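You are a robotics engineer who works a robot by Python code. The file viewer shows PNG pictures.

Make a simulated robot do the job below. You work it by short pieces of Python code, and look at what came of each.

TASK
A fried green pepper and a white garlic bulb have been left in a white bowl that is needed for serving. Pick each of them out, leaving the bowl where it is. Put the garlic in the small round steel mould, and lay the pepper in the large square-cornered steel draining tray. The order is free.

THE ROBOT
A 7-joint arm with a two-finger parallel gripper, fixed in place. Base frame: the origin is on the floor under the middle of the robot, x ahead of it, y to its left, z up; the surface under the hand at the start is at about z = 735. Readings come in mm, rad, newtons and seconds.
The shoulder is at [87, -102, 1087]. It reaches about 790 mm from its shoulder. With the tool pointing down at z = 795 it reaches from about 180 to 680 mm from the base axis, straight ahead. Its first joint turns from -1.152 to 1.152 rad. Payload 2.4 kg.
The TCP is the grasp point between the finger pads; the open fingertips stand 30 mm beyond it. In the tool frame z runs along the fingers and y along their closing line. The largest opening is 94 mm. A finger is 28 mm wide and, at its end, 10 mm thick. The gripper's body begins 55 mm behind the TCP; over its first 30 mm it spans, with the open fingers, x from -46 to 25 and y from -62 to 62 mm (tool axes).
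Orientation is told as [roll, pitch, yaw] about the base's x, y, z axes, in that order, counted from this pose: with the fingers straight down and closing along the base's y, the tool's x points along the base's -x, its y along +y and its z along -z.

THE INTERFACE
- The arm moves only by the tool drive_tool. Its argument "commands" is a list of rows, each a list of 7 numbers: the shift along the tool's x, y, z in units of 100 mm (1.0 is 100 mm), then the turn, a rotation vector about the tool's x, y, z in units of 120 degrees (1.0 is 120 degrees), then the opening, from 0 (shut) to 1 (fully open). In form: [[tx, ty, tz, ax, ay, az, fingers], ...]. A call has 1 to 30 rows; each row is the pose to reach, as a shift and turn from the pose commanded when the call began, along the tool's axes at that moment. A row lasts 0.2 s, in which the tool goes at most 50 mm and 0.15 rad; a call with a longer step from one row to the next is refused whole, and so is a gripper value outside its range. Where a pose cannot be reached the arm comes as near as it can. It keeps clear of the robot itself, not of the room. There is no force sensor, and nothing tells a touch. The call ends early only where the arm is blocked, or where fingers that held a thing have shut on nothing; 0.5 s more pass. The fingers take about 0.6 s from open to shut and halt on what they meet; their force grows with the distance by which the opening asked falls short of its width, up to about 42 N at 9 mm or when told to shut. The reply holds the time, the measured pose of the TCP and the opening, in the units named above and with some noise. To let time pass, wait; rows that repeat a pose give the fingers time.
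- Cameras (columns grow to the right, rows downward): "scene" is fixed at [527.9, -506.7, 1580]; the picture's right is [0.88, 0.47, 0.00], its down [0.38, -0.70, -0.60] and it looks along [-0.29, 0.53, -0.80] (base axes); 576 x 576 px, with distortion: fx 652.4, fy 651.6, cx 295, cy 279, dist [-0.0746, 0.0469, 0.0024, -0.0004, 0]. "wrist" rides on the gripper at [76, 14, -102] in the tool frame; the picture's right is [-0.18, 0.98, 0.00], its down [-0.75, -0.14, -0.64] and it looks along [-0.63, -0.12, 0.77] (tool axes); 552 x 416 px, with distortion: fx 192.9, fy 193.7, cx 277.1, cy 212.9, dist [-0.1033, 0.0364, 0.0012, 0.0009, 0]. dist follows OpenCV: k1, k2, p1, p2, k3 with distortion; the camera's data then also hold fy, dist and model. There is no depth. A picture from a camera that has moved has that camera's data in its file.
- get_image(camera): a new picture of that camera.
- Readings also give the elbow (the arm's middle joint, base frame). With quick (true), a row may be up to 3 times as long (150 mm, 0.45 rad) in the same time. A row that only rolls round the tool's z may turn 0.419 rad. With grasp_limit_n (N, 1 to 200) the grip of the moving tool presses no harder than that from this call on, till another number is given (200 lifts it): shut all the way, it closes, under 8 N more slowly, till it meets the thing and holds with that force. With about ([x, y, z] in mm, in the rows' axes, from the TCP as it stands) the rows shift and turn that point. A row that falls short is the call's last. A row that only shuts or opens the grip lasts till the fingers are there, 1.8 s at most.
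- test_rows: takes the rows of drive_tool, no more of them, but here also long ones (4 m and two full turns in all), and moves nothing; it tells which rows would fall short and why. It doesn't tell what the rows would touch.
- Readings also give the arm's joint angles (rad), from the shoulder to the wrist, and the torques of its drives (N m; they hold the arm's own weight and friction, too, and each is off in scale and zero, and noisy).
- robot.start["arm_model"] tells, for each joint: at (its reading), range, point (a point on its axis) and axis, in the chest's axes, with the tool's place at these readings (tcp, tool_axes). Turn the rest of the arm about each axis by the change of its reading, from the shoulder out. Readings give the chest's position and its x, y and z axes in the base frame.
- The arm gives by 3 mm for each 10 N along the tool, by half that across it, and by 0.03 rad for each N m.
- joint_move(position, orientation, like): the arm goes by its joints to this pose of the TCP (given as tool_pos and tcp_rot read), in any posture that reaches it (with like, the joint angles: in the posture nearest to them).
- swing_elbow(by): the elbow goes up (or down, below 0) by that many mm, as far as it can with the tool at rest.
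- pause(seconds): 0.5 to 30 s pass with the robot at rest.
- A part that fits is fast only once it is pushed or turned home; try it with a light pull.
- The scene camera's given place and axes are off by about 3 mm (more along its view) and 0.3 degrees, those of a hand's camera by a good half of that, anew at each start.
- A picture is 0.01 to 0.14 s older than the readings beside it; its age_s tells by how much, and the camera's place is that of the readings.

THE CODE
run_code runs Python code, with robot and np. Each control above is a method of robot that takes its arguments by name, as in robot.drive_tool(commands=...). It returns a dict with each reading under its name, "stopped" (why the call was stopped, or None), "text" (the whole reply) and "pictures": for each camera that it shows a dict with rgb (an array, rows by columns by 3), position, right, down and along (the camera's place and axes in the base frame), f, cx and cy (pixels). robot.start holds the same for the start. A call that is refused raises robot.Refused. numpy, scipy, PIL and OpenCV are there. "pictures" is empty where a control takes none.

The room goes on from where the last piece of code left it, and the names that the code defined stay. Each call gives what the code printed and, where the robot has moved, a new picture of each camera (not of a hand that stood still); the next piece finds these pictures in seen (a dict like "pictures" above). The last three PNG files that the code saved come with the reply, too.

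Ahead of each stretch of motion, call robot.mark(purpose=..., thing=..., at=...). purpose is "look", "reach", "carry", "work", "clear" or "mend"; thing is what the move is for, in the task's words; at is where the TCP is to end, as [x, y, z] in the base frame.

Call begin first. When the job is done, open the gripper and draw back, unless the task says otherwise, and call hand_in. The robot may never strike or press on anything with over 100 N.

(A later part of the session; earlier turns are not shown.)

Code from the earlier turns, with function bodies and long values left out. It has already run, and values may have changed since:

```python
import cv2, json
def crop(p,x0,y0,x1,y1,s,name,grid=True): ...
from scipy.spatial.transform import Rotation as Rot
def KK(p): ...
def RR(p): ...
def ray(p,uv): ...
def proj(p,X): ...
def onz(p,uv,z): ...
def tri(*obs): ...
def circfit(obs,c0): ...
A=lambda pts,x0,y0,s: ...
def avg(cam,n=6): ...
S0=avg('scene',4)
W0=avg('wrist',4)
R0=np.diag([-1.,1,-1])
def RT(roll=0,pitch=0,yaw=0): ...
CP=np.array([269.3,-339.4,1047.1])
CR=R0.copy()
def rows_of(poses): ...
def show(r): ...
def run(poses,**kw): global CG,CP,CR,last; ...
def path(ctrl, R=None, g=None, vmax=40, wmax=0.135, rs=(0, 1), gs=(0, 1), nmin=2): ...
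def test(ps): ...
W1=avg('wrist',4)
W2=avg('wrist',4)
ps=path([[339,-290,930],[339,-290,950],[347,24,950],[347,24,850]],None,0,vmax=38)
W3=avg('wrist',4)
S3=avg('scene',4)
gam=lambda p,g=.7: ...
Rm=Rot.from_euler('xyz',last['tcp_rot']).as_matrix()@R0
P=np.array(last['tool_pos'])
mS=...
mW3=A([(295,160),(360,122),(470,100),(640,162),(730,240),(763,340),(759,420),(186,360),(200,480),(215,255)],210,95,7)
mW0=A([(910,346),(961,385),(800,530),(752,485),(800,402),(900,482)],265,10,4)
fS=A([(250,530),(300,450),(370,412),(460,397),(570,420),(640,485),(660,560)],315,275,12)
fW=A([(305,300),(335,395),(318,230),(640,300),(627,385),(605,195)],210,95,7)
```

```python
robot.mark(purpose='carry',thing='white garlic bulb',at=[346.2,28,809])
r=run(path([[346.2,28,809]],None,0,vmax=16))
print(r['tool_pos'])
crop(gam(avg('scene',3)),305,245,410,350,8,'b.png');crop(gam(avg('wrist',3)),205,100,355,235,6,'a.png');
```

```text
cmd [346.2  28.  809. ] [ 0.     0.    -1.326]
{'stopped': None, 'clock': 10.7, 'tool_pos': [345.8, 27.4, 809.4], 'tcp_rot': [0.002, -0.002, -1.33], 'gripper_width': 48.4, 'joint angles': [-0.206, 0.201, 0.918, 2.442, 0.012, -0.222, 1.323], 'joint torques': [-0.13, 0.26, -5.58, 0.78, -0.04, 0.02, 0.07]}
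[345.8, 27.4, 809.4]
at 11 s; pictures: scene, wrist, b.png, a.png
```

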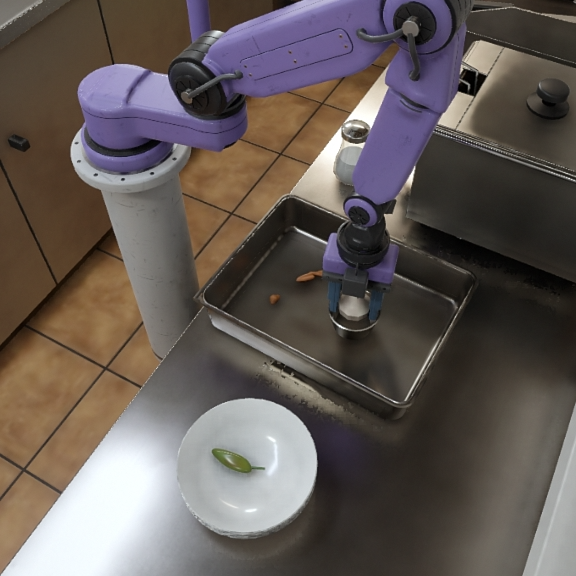

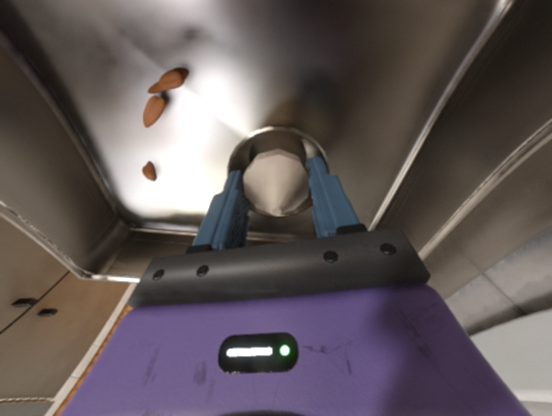

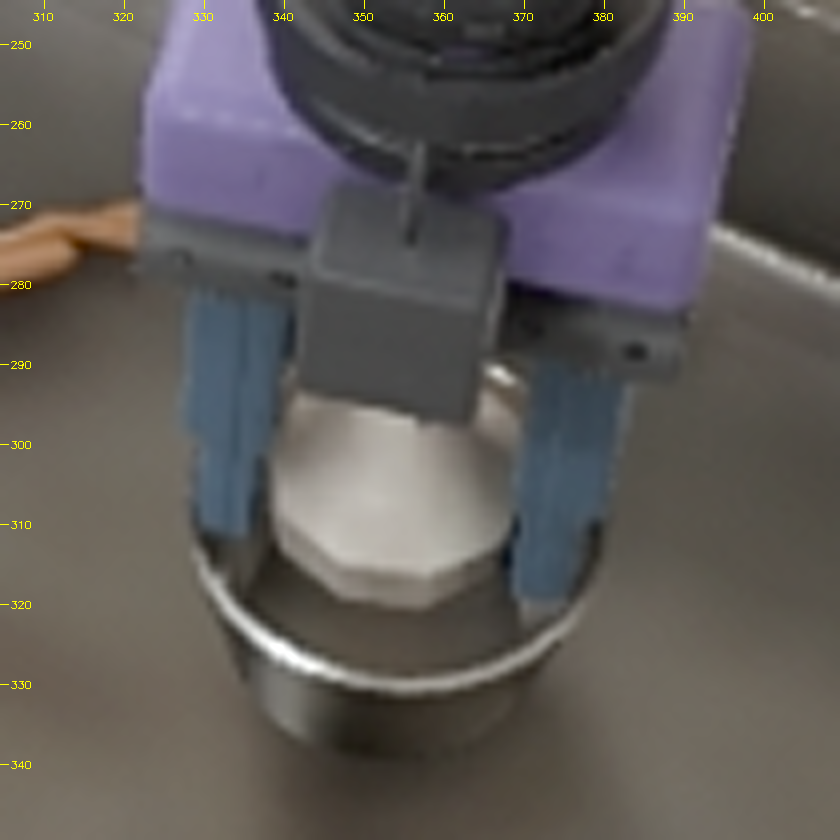

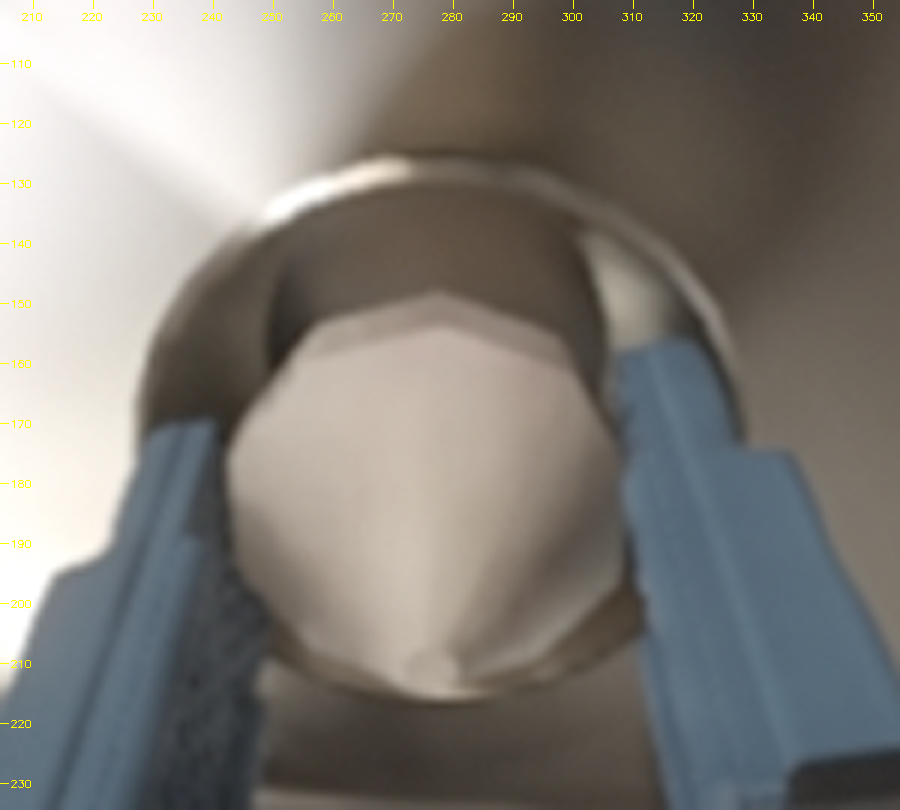

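```python
robot.mark(purpose='clear',thing='white garlic bulb',at=[346.2,28,809])
r=run([(CP.copy(),CR,56)])
S4=avg('scene',4)
crop(S4,200,430,280,490,12,'a.png');crop(gam(S4),305,245,410,350,8,'b.png');
```

```text
cmd [346.2  28.  809. ] [ 0.     0.    -1.326]
{'stopped': None, 'clock': 11.5, 'tool_pos': [345.5, 27.2, 809.5], 'tcp_rot': [0.004, -0.002, -1.33], 'gripper_width': 56.4, 'joint angles': [-0.206, 0.201, 0.918, 2.443, 0.01, -0.225, 1.323], 'joint torques': [0.32, 0.1, -5.67, 0.72, 0.06, 0.17, -0.01]}
at 12 s; pictures: scene, wrist, a.png, b.png
```

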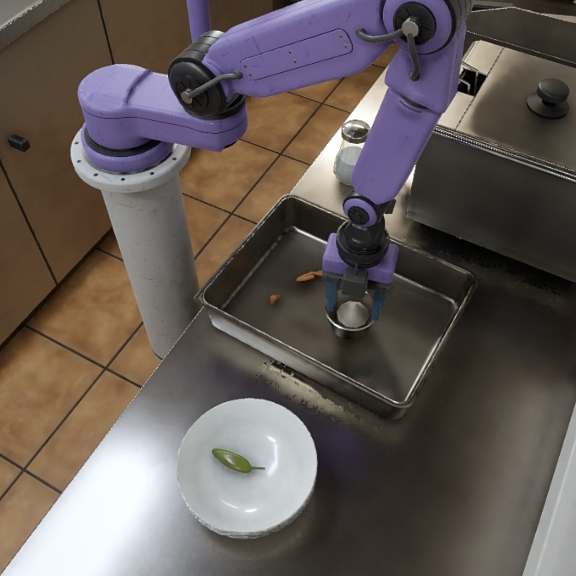

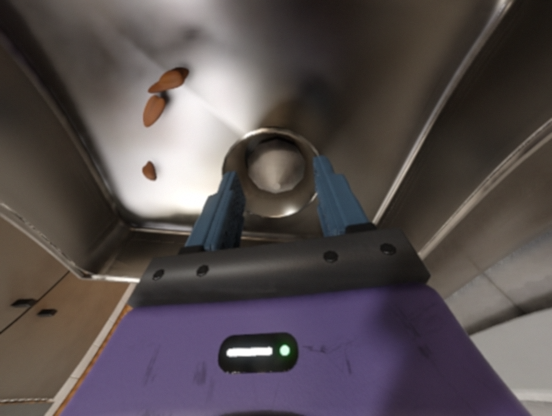

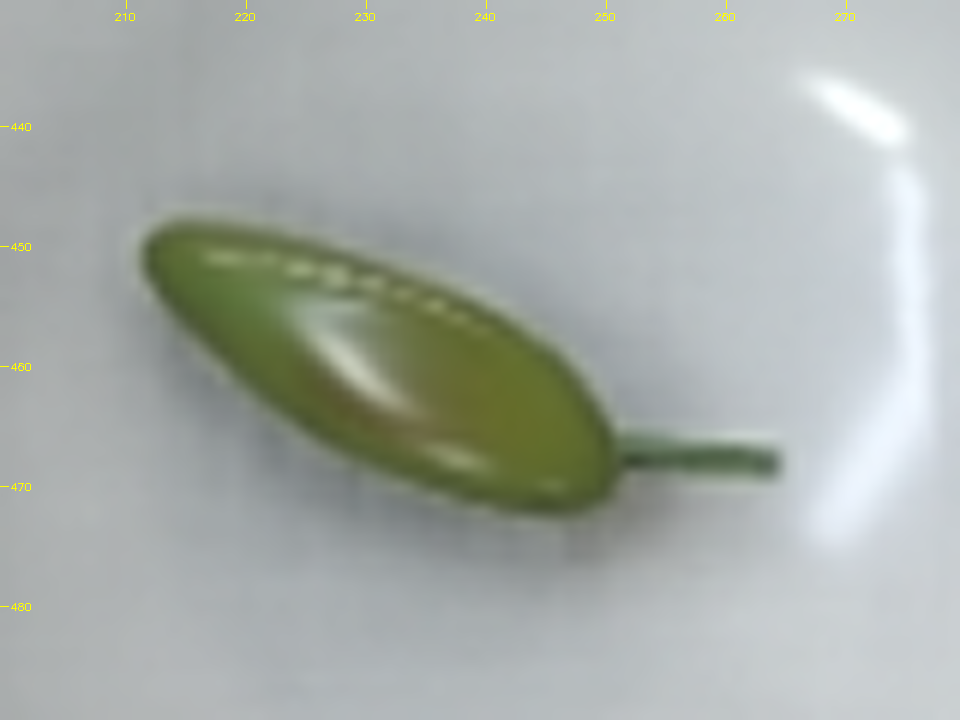

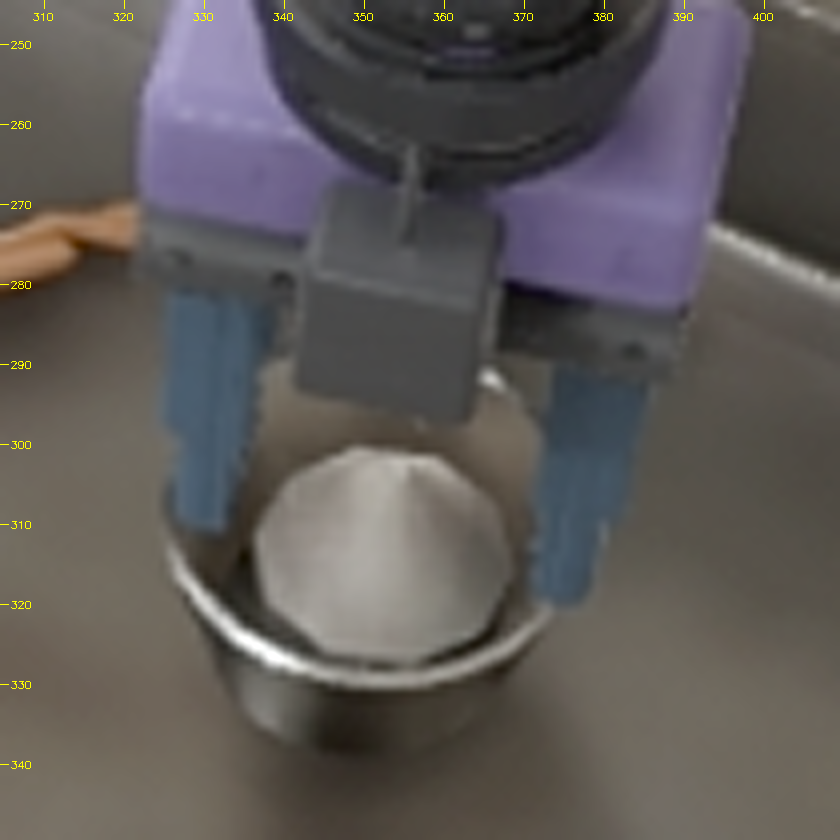

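```python
pp=onz(S4,A([(148,252),(612,478),(400,372),(445,290),(360,457)],200,430,12)+[3.1,0],767);print(pp.round(1))
ps=path([[346,28,930],[346,28,950],[309,-259,960],[309,-259,845]],RT(yaw=0),44,vmax=38,rs=(.08,.95),gs=(.3,.6))
print(len(ps),np.array([p[0] for p in ps]).round(0).tolist());test(ps)
robot.mark(purpose='reach',thing='fried green pepper',at=[309,-259,845])
r=run(ps)
W5=avg('wrist',4);S5=avg('scene',4)
crop(W5,220,85,340,205,8,'a.png');
```

```text
[[ 277.2 -260.4  767. ]
 [ 334.7 -258.5  767. ]
 [ 308.5 -259.1  767. ]
 [ 308.  -248.8  767. ]
 [ 309.6 -269.3  767. ]]
16 [[346.0, 28.0, 813.0], [346.0, 28.0, 826.0], [346.0, 27.0, 848.0], [345.0, 22.0, 878.0], [343.0, 5.0, 907.0], [339.0, -25.0, 924.0], [335.0, -58.0, 932.0], [330.0, -92.0, 934.0], [326.0, -127.0, 932.0], [322.0, -160.0, 926.0], [317.0, -193.0, 916.0], [314.0, -224.0, 901.0], [311.0, -246.0, 881.0], [309.0, -256.0, 862.0], [309.0, -259.0, 849.0], [309.0, -259.0, 845.0]]
every row is in reach
cmd [ 309. -259.  845.] [0. 0. 0.]
{'stopped': None, 'clock': 15.1, 'tool_pos': [309.2, -259.4, 843.6], 'tcp_rot': [-0.001, -0.002, -0.003], 'gripper_width': 44.5, 'joint angles': [0.513, 0.278, 0.78, 2.276, 0.017, 0.084, -0.806], 'joint torques': [-0.12, 0.23, -7.72, -0.66, -0.05, -0.07, 0.06]}
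at 15 s; pictures: scene, wrist, a.png
```

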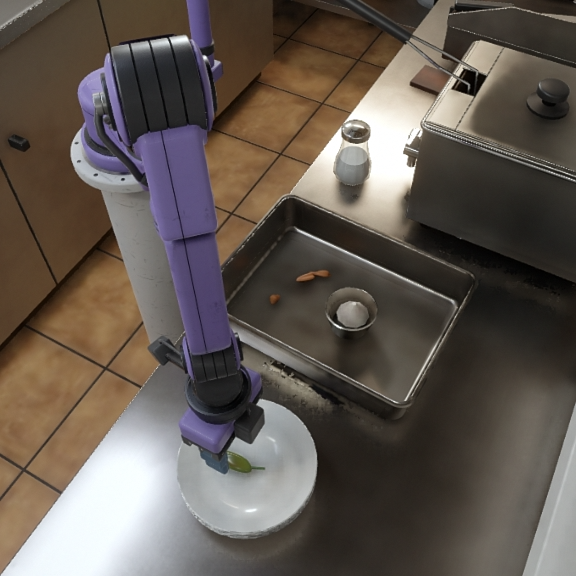

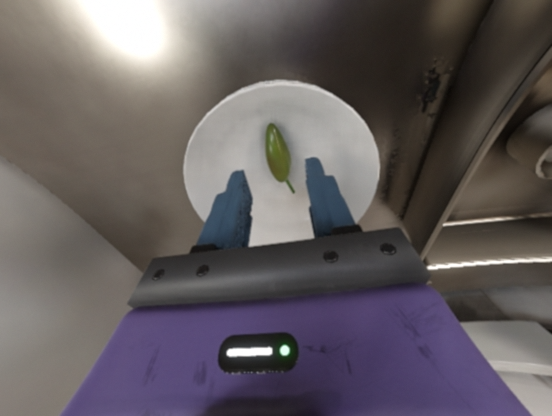

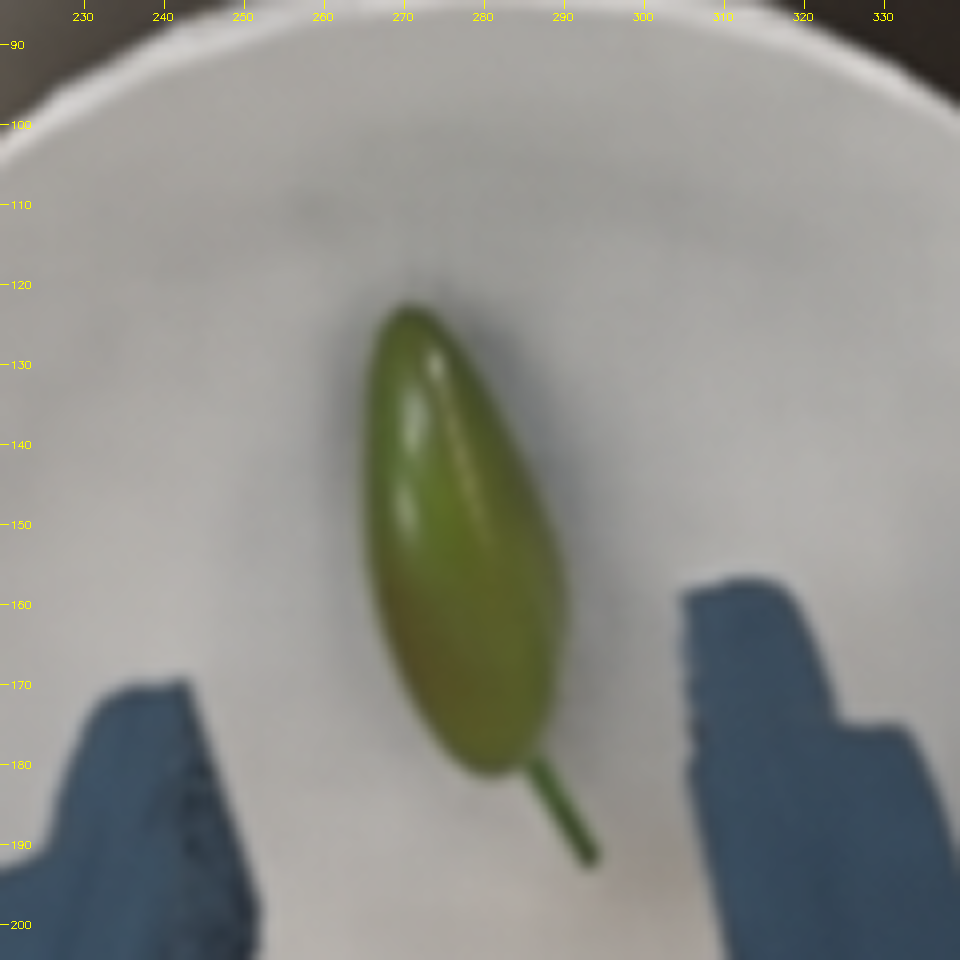

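```python
o=np.array([3.1,0.2])
print('tip',tri((S4,A([(150,252)],200,430,12)[0]+o),(W5,A([(410,308)],220,85,8)[0])))
print('stem',tri((S4,A([(775,462)],200,430,12)[0]+o),(W5,A([(592,863)],220,85,8)[0])))
print('stembase',tri((S4,A([(622,452)],200,430,12)[0]+o),(W5,A([(533,765)],220,85,8)[0])))
print('mid',tri((S4,A([(400,372)],200,430,12)[0]+o),(W5,A([(462,570)],220,85,8)[0])))
print(onz(W5,A([(410,305),(368,400),(364,500),(375,600),(410,700),(490,777),(552,700),(568,600),(535,490),(485,390)],220,85,8),766).round(1))
# visual hull from the first views
def mask(p):
    im=cv2.resize(p['rgb'],None,fx=4,fy=4,interpolation=cv2.INTER_CUBIC).astype(float)
    return (im[...,1]-im[...,2])/(im[...,1]+1)>.2
g=np.stack(np.meshgrid(np.arange(270,345,1.),np.arange(-280,-240,.5),np.arange(740,795,.5),indexing='ij'),-1).reshape(-1,3)
for views in ([(W0,0),(W1,0),(W2,0)],[(W2,0),(W5,0),(S4,o)]):
    G=g
    for p,off in views:
        uv=((proj(p,G)-off+.5)*4).astype(int);G=G[mask(p)[uv[:,1],uv[:,0]]]
    print(G.mean(0))
    for x in range(280,336,10):
        h=G[G[:,0]==x]
        if len(h):print(x,h[:,1].min(),h[:,1].max(),h[:,2].min(),h[:,2].max())
```

```text
tip (array([ 277.8, -260.8,  767.9]), [np.float64(0.0), np.float64(0.0)])
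stem (array([ 350.9, -251. ,  774.1]), [np.float64(0.1), np.float64(0.1)])
stembase (array([ 335.6, -256.8,  772. ]), [np.float64(0.4), np.float64(0.4)])
mid (array([ 309. , -260.4,  769.3]), [np.float64(0.5), np.float64(0.5)])
[[ 277.9 -260.9  766. ]
 [ 287.4 -267.9  766. ]
 [ 299.1 -271.   766. ]
 [ 312.  -272.5  766. ]
 [ 326.6 -271.1  766. ]
 [ 340.1 -262.8  766. ]
 [ 330.1 -252.8  766. ]
 [ 316.6 -248.7  766. ]
 [ 301.8 -250.5  766. ]
 [ 288.9 -254.3  766. ]]
[ 310.16134337 -260.07706657  764.01560061]
280 -263.0 -256.5 758.5 776.0
290 -267.0 -252.5 740.0 792.0
300 -270.0 -250.0 740.0 794.5
310 -271.0 -249.0 740.0 794.5
320 -271.0 -250.5 740.0 794.5
330 -268.0 -254.5 740.0 787.5
[ 309.72059309 -259.47350418  765.69468434]
280 -264.0 -257.5 759.0 775.0
290 -268.0 -253.5 740.0 785.5
300 -270.0 -251.0 740.0 792.5
310 -271.0 -249.0 740.0 794.5
320 -270.0 -249.5 740.0 794.5
330 -267.5 -253.0 749.5 784.5
at 15 s; pictures: none, as the robot has not moved
```

```python
robot.mark(purpose='reach',thing='fried green pepper',at=[312,-260,791.5])
ps=path([[312,-260,791.5]],None,36,vmax=18,gs=(0,.5))
ps.append((ps[-1][0],ps[-1][1],0))
r=run(ps,grasp_limit_n=9)
W6=avg('wrist',3);crop(W6,220,115,340,235,8,'a.png');
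```

```text
cmd [ 312.  -260.   791.5] [0. 0. 0.]
{'stopped': None, 'clock': 18.0, 'tool_pos': [310.3, -259.8, 791.3], 'tcp_rot': [-0.001, -0.001, -0.003], 'gripper_width': 18.7, 'joint angles': [0.504, 0.284, 0.986, 2.189, -0.009, -0.033, -0.778], 'joint torques': [0.12, 0.08, -8.05, -0.4, -0.05, 0.0, 0.05]}
at 18 s; pictures: scene, wrist, a.png
```

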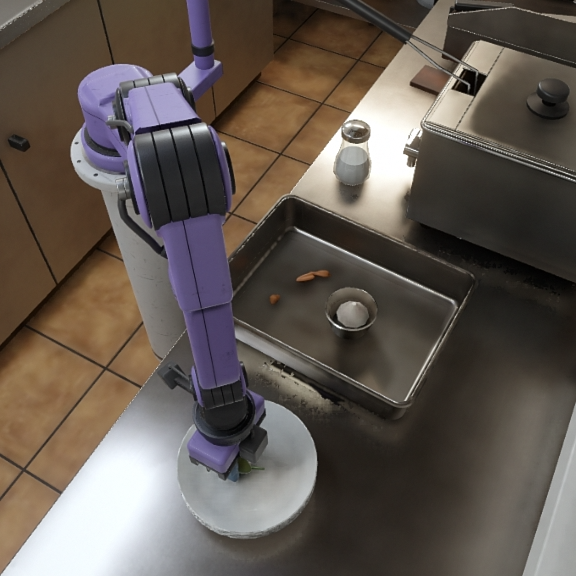

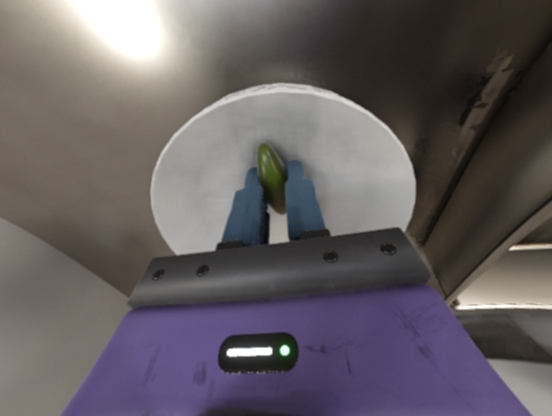

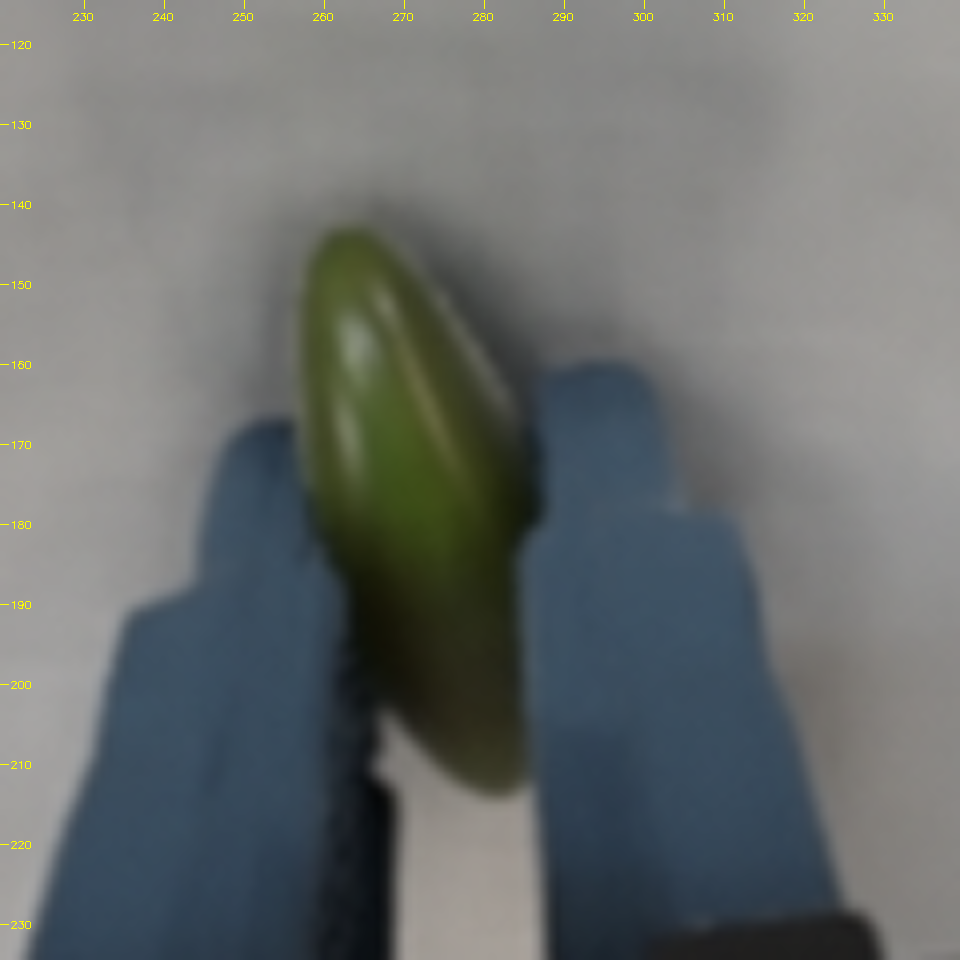

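```python
print(onz(S0,A([(325,128),(810,352),(665,640),(110,372)],185,185,3)+[3,-2],739).round(0))
print(onz(S0,A([(310,32),(872,275),(672,662),(42,340)],185,185,3)+[3,-2],795).round(0))
ps=path([[312,-260,915],[312,-260,935],[408,-15,950],[408,-15,815]],None,0,vmax=36)
print(len(ps),np.array([p[0] for p in ps]).round(0).tolist());test(ps)
robot.mark(purpose='carry',thing='fried green pepper',at=[408,-15,815])
r=run(ps)
W7=avg('wrist',3);S7=avg('scene',3)
crop(gam(S7),320,270,460,420,6,'a.png');crop(gam(W7),180,0,480,240,3,'b.png');
```

```text
[[172. 160. 739.]
 [473. 142. 739.]
 [469. -51. 739.]
 [154. -44. 739.]]
[[155. 176. 795.]
 [489. 160. 795.]
 [480. -90. 795.]
 [139. -74. 795.]]
15 [[312.0, -260.0, 796.0], [312.0, -260.0, 811.0], [312.0, -259.0, 835.0], [315.0, -254.0, 868.0], [322.0, -235.0, 897.0], [333.0, -205.0, 913.0], [346.0, -172.0, 918.0], [359.0, -139.0, 917.0], [372.0, -106.0, 911.0], [385.0, -74.0, 900.0], [396.0, -46.0, 881.0], [404.0, -25.0, 856.0], [407.0, -17.0, 834.0], [408.0, -15.0, 820.0], [408.0, -15.0, 815.0]]
every row is in reach
cmd [408. -15. 815.] [0. 0. 0.]
{'stopped': None, 'clock': 21.3, 'tool_pos': [408.8, -14.4, 815.3], 'tcp_rot': [-0.001, -0.001, -0.003], 'gripper_width': 18.5, 'joint angles': [-0.124, 0.236, 0.895, 2.224, 0.0, 0.021, -0.11], 'joint torques': [-0.06, -0.31, -8.17, -0.53, 0.12, -0.04, -0.04]}
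at 21 s; pictures: scene, wrist, a.png, b.png
```

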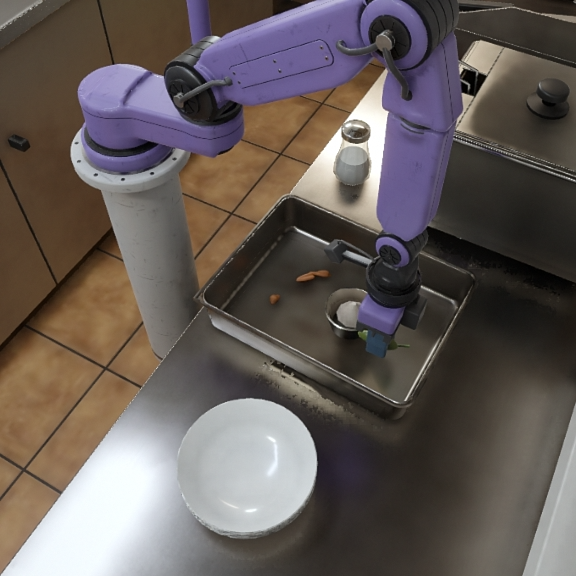

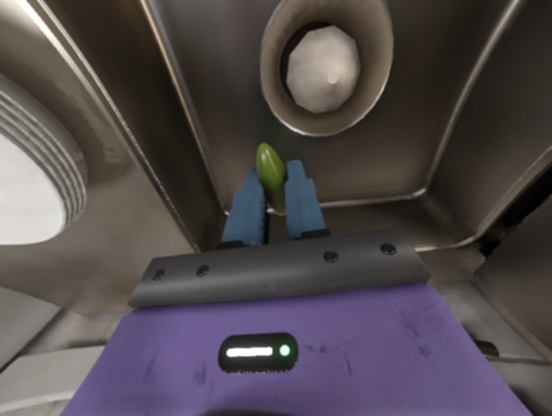

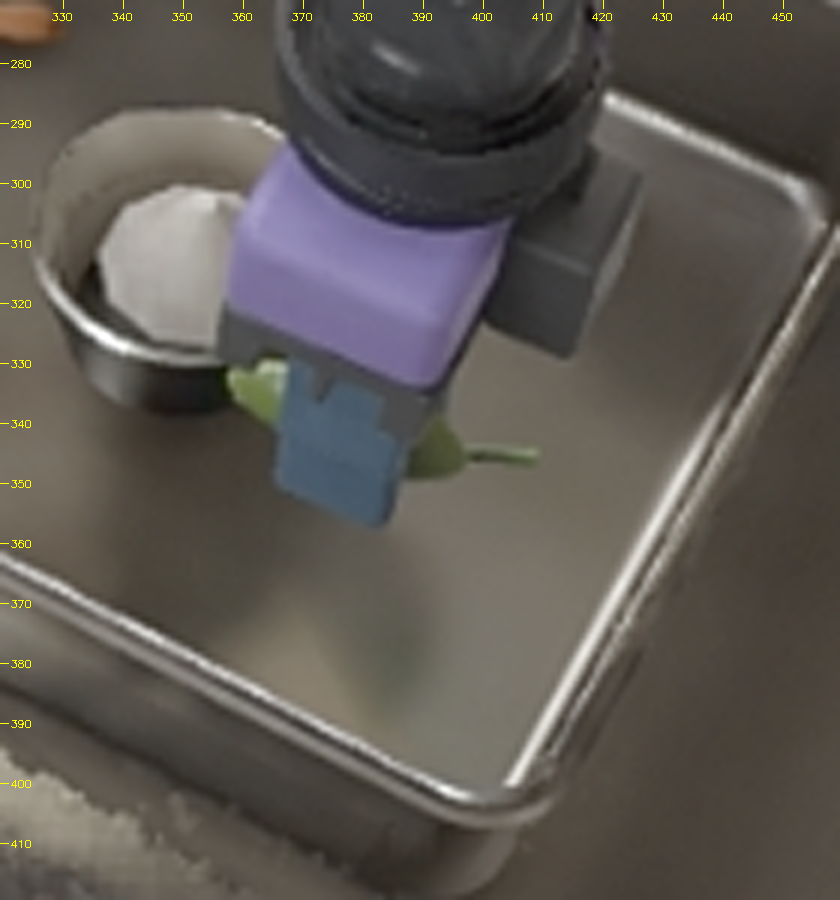

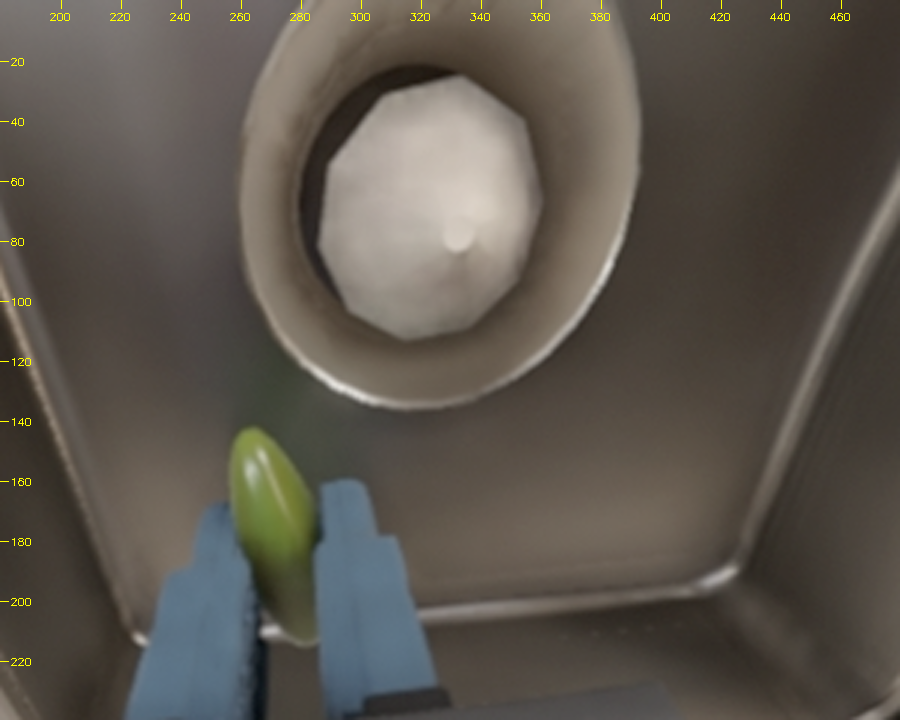

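```python
o2=np.array([3,-2])
print('gtip',tri((S7,A([(212,205)],320,270,6)[0]+o2),(W7,A([(459,238)],180,0,3)[0])))
print('corner',tri((S0,A([(808,352)],185,185,3)[0]+o2),(W7,A([(725,575)],180,0,3)[0])))
print(onz(W7,A([(725,575),(140,640),(0,220),(420,615)],180,0,3),740).round(0))
print(onz(W7,A([(240,200),(270,325),(340,395),(420,408),(540,360),(615,260),(640,130)],180,0,3),777).round(0))
```

```text
gtip (array([345.7,  28.1, 790. ]), [np.float64(1.4), np.float64(1.4)])
corner (array([472.8, 137.3, 743.3]), [np.float64(0.6), np.float64(0.6)])
[[475. 139. 740.]
 [465. -90. 740.]
 [323. -78. 740.]
 [473.  21. 740.]]
[[331. -13. 777.]
 [356. -12. 777.]
 [374.   1. 777.]
 [380.  20. 777.]
 [374.  48. 777.]
 [355.  63. 777.]
 [334.  65. 777.]]
at 21 s; pictures: none, as the robot has not moved
```

```python
robot.mark(purpose='carry',thing='fried green pepper',at=[413,-18,772])
r=run(path([[413,-18,772]],None,0,vmax=16))
robot.mark(purpose='clear',thing='fried green pepper',at=[413,-18,772])
if r['stopped'] is None: r=run([(CP.copy(),CR,42)])
```

```text
cmd [413. -18. 772.] [0. 0. 0.]
{'stopped': None, 'clock': 22.4, 'tool_pos': [413.5, -18.4, 772.4], 'tcp_rot': [-0.001, -0.001, -0.003], 'gripper_width': 18.5, 'joint angles': [-0.115, 0.234, 1.056, 2.128, 0.0, -0.042, -0.115], 'joint torques': [0.29, -0.07, -8.64, -0.21, 0.01, -0.09, 0.0]}
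cmd [413. -18. 772.] [0. 0. 0.]
{'stopped': None, 'clock': 23.2, 'tool_pos': [413.7, -18.4, 772.6], 'tcp_rot': [-0.001, -0.001, -0.003], 'gripper_width': 41.5, 'joint angles': [-0.115, 0.234, 1.056, 2.129, 0.0, -0.044, -0.115], 'joint torques': [0.21, -0.08, -8.3, -0.36, 0.03, 0.01, 0.01]}
at 23 s; pictures: scene, wrist
```

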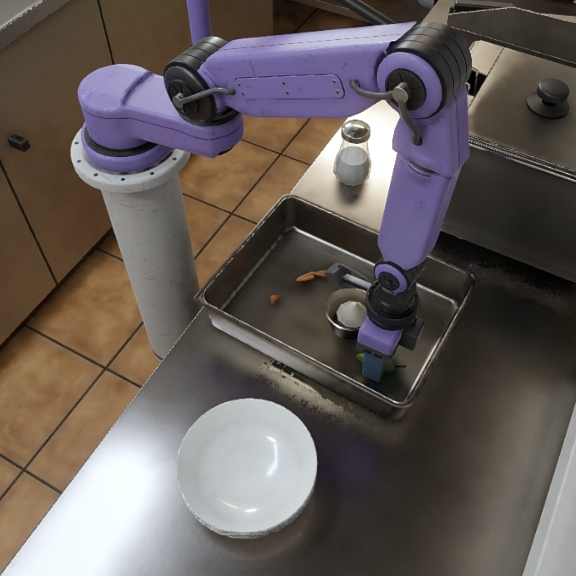

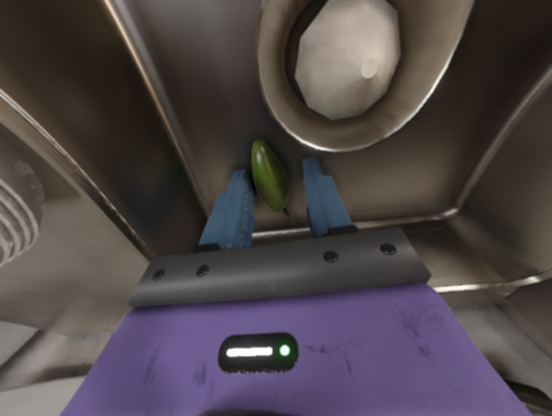

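```python
robot.mark(purpose='clear',thing='fried green pepper',at=[413,-18,960])
r=run(path([[413,-18,960]],None,94,vmax=38,gs=(.4,.95)))
S8=avg('scene',3);crop(gam(S8),165,185,490,550,3,'a.png');
```

```text
cmd [413. -18. 960.] [0. 0. 0.]
{'stopped': None, 'clock': 25.0, 'tool_pos': [411.7, -17.6, 961.7], 'tcp_rot': [-0.006, 0.0, -0.001], 'gripper_width': 93.7, 'joint angles': [-0.11, 0.222, 0.37, 2.276, -0.01, 0.496, -0.101], 'joint torques': [0.33, -0.27, -5.99, -2.59, 0.02, 0.1, 0.04]}
at 25 s; pictures: scene, wrist, a.png
```

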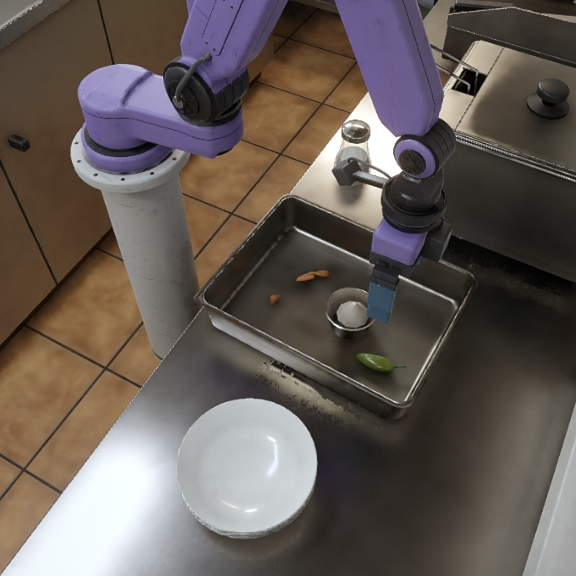

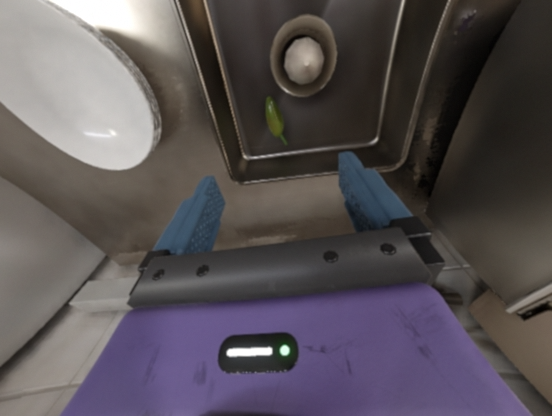

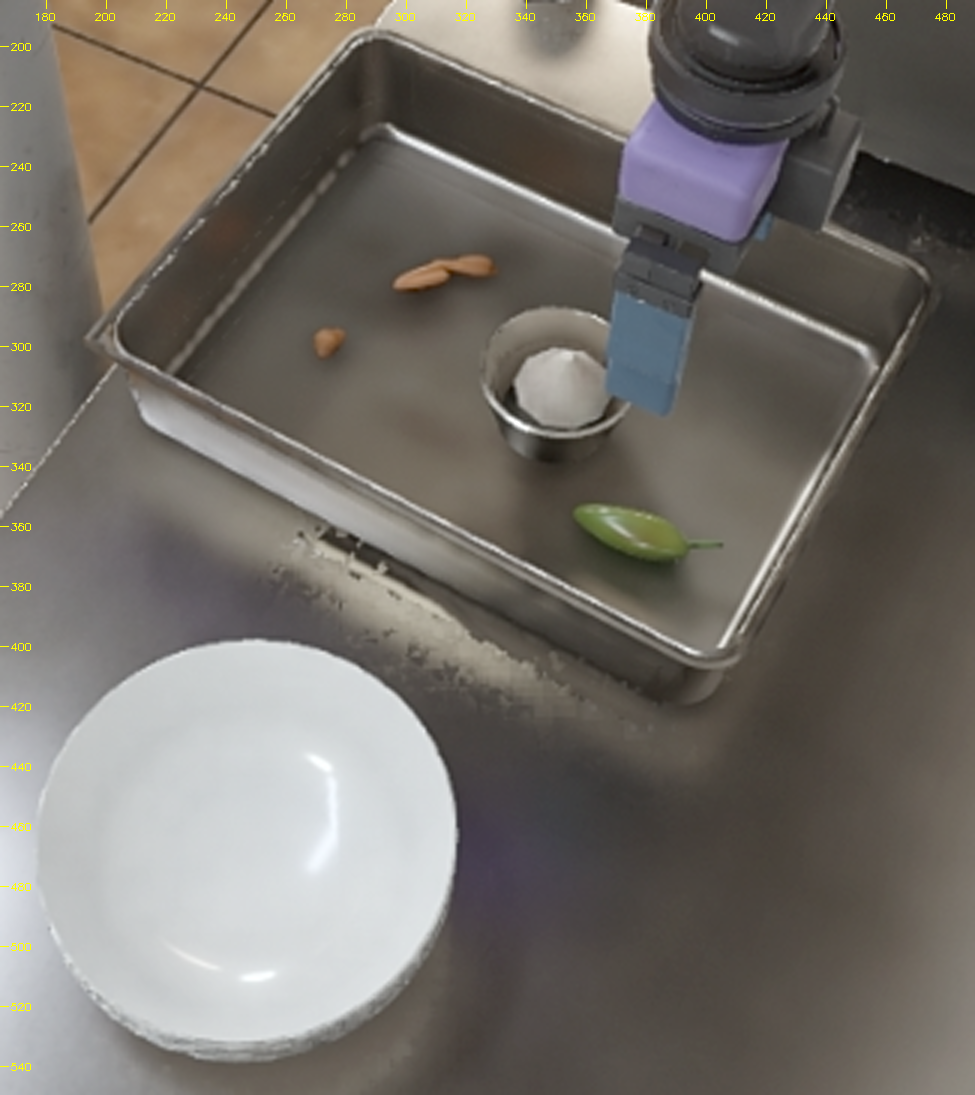

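Request:
hand_in()

```text
Handed in.
```

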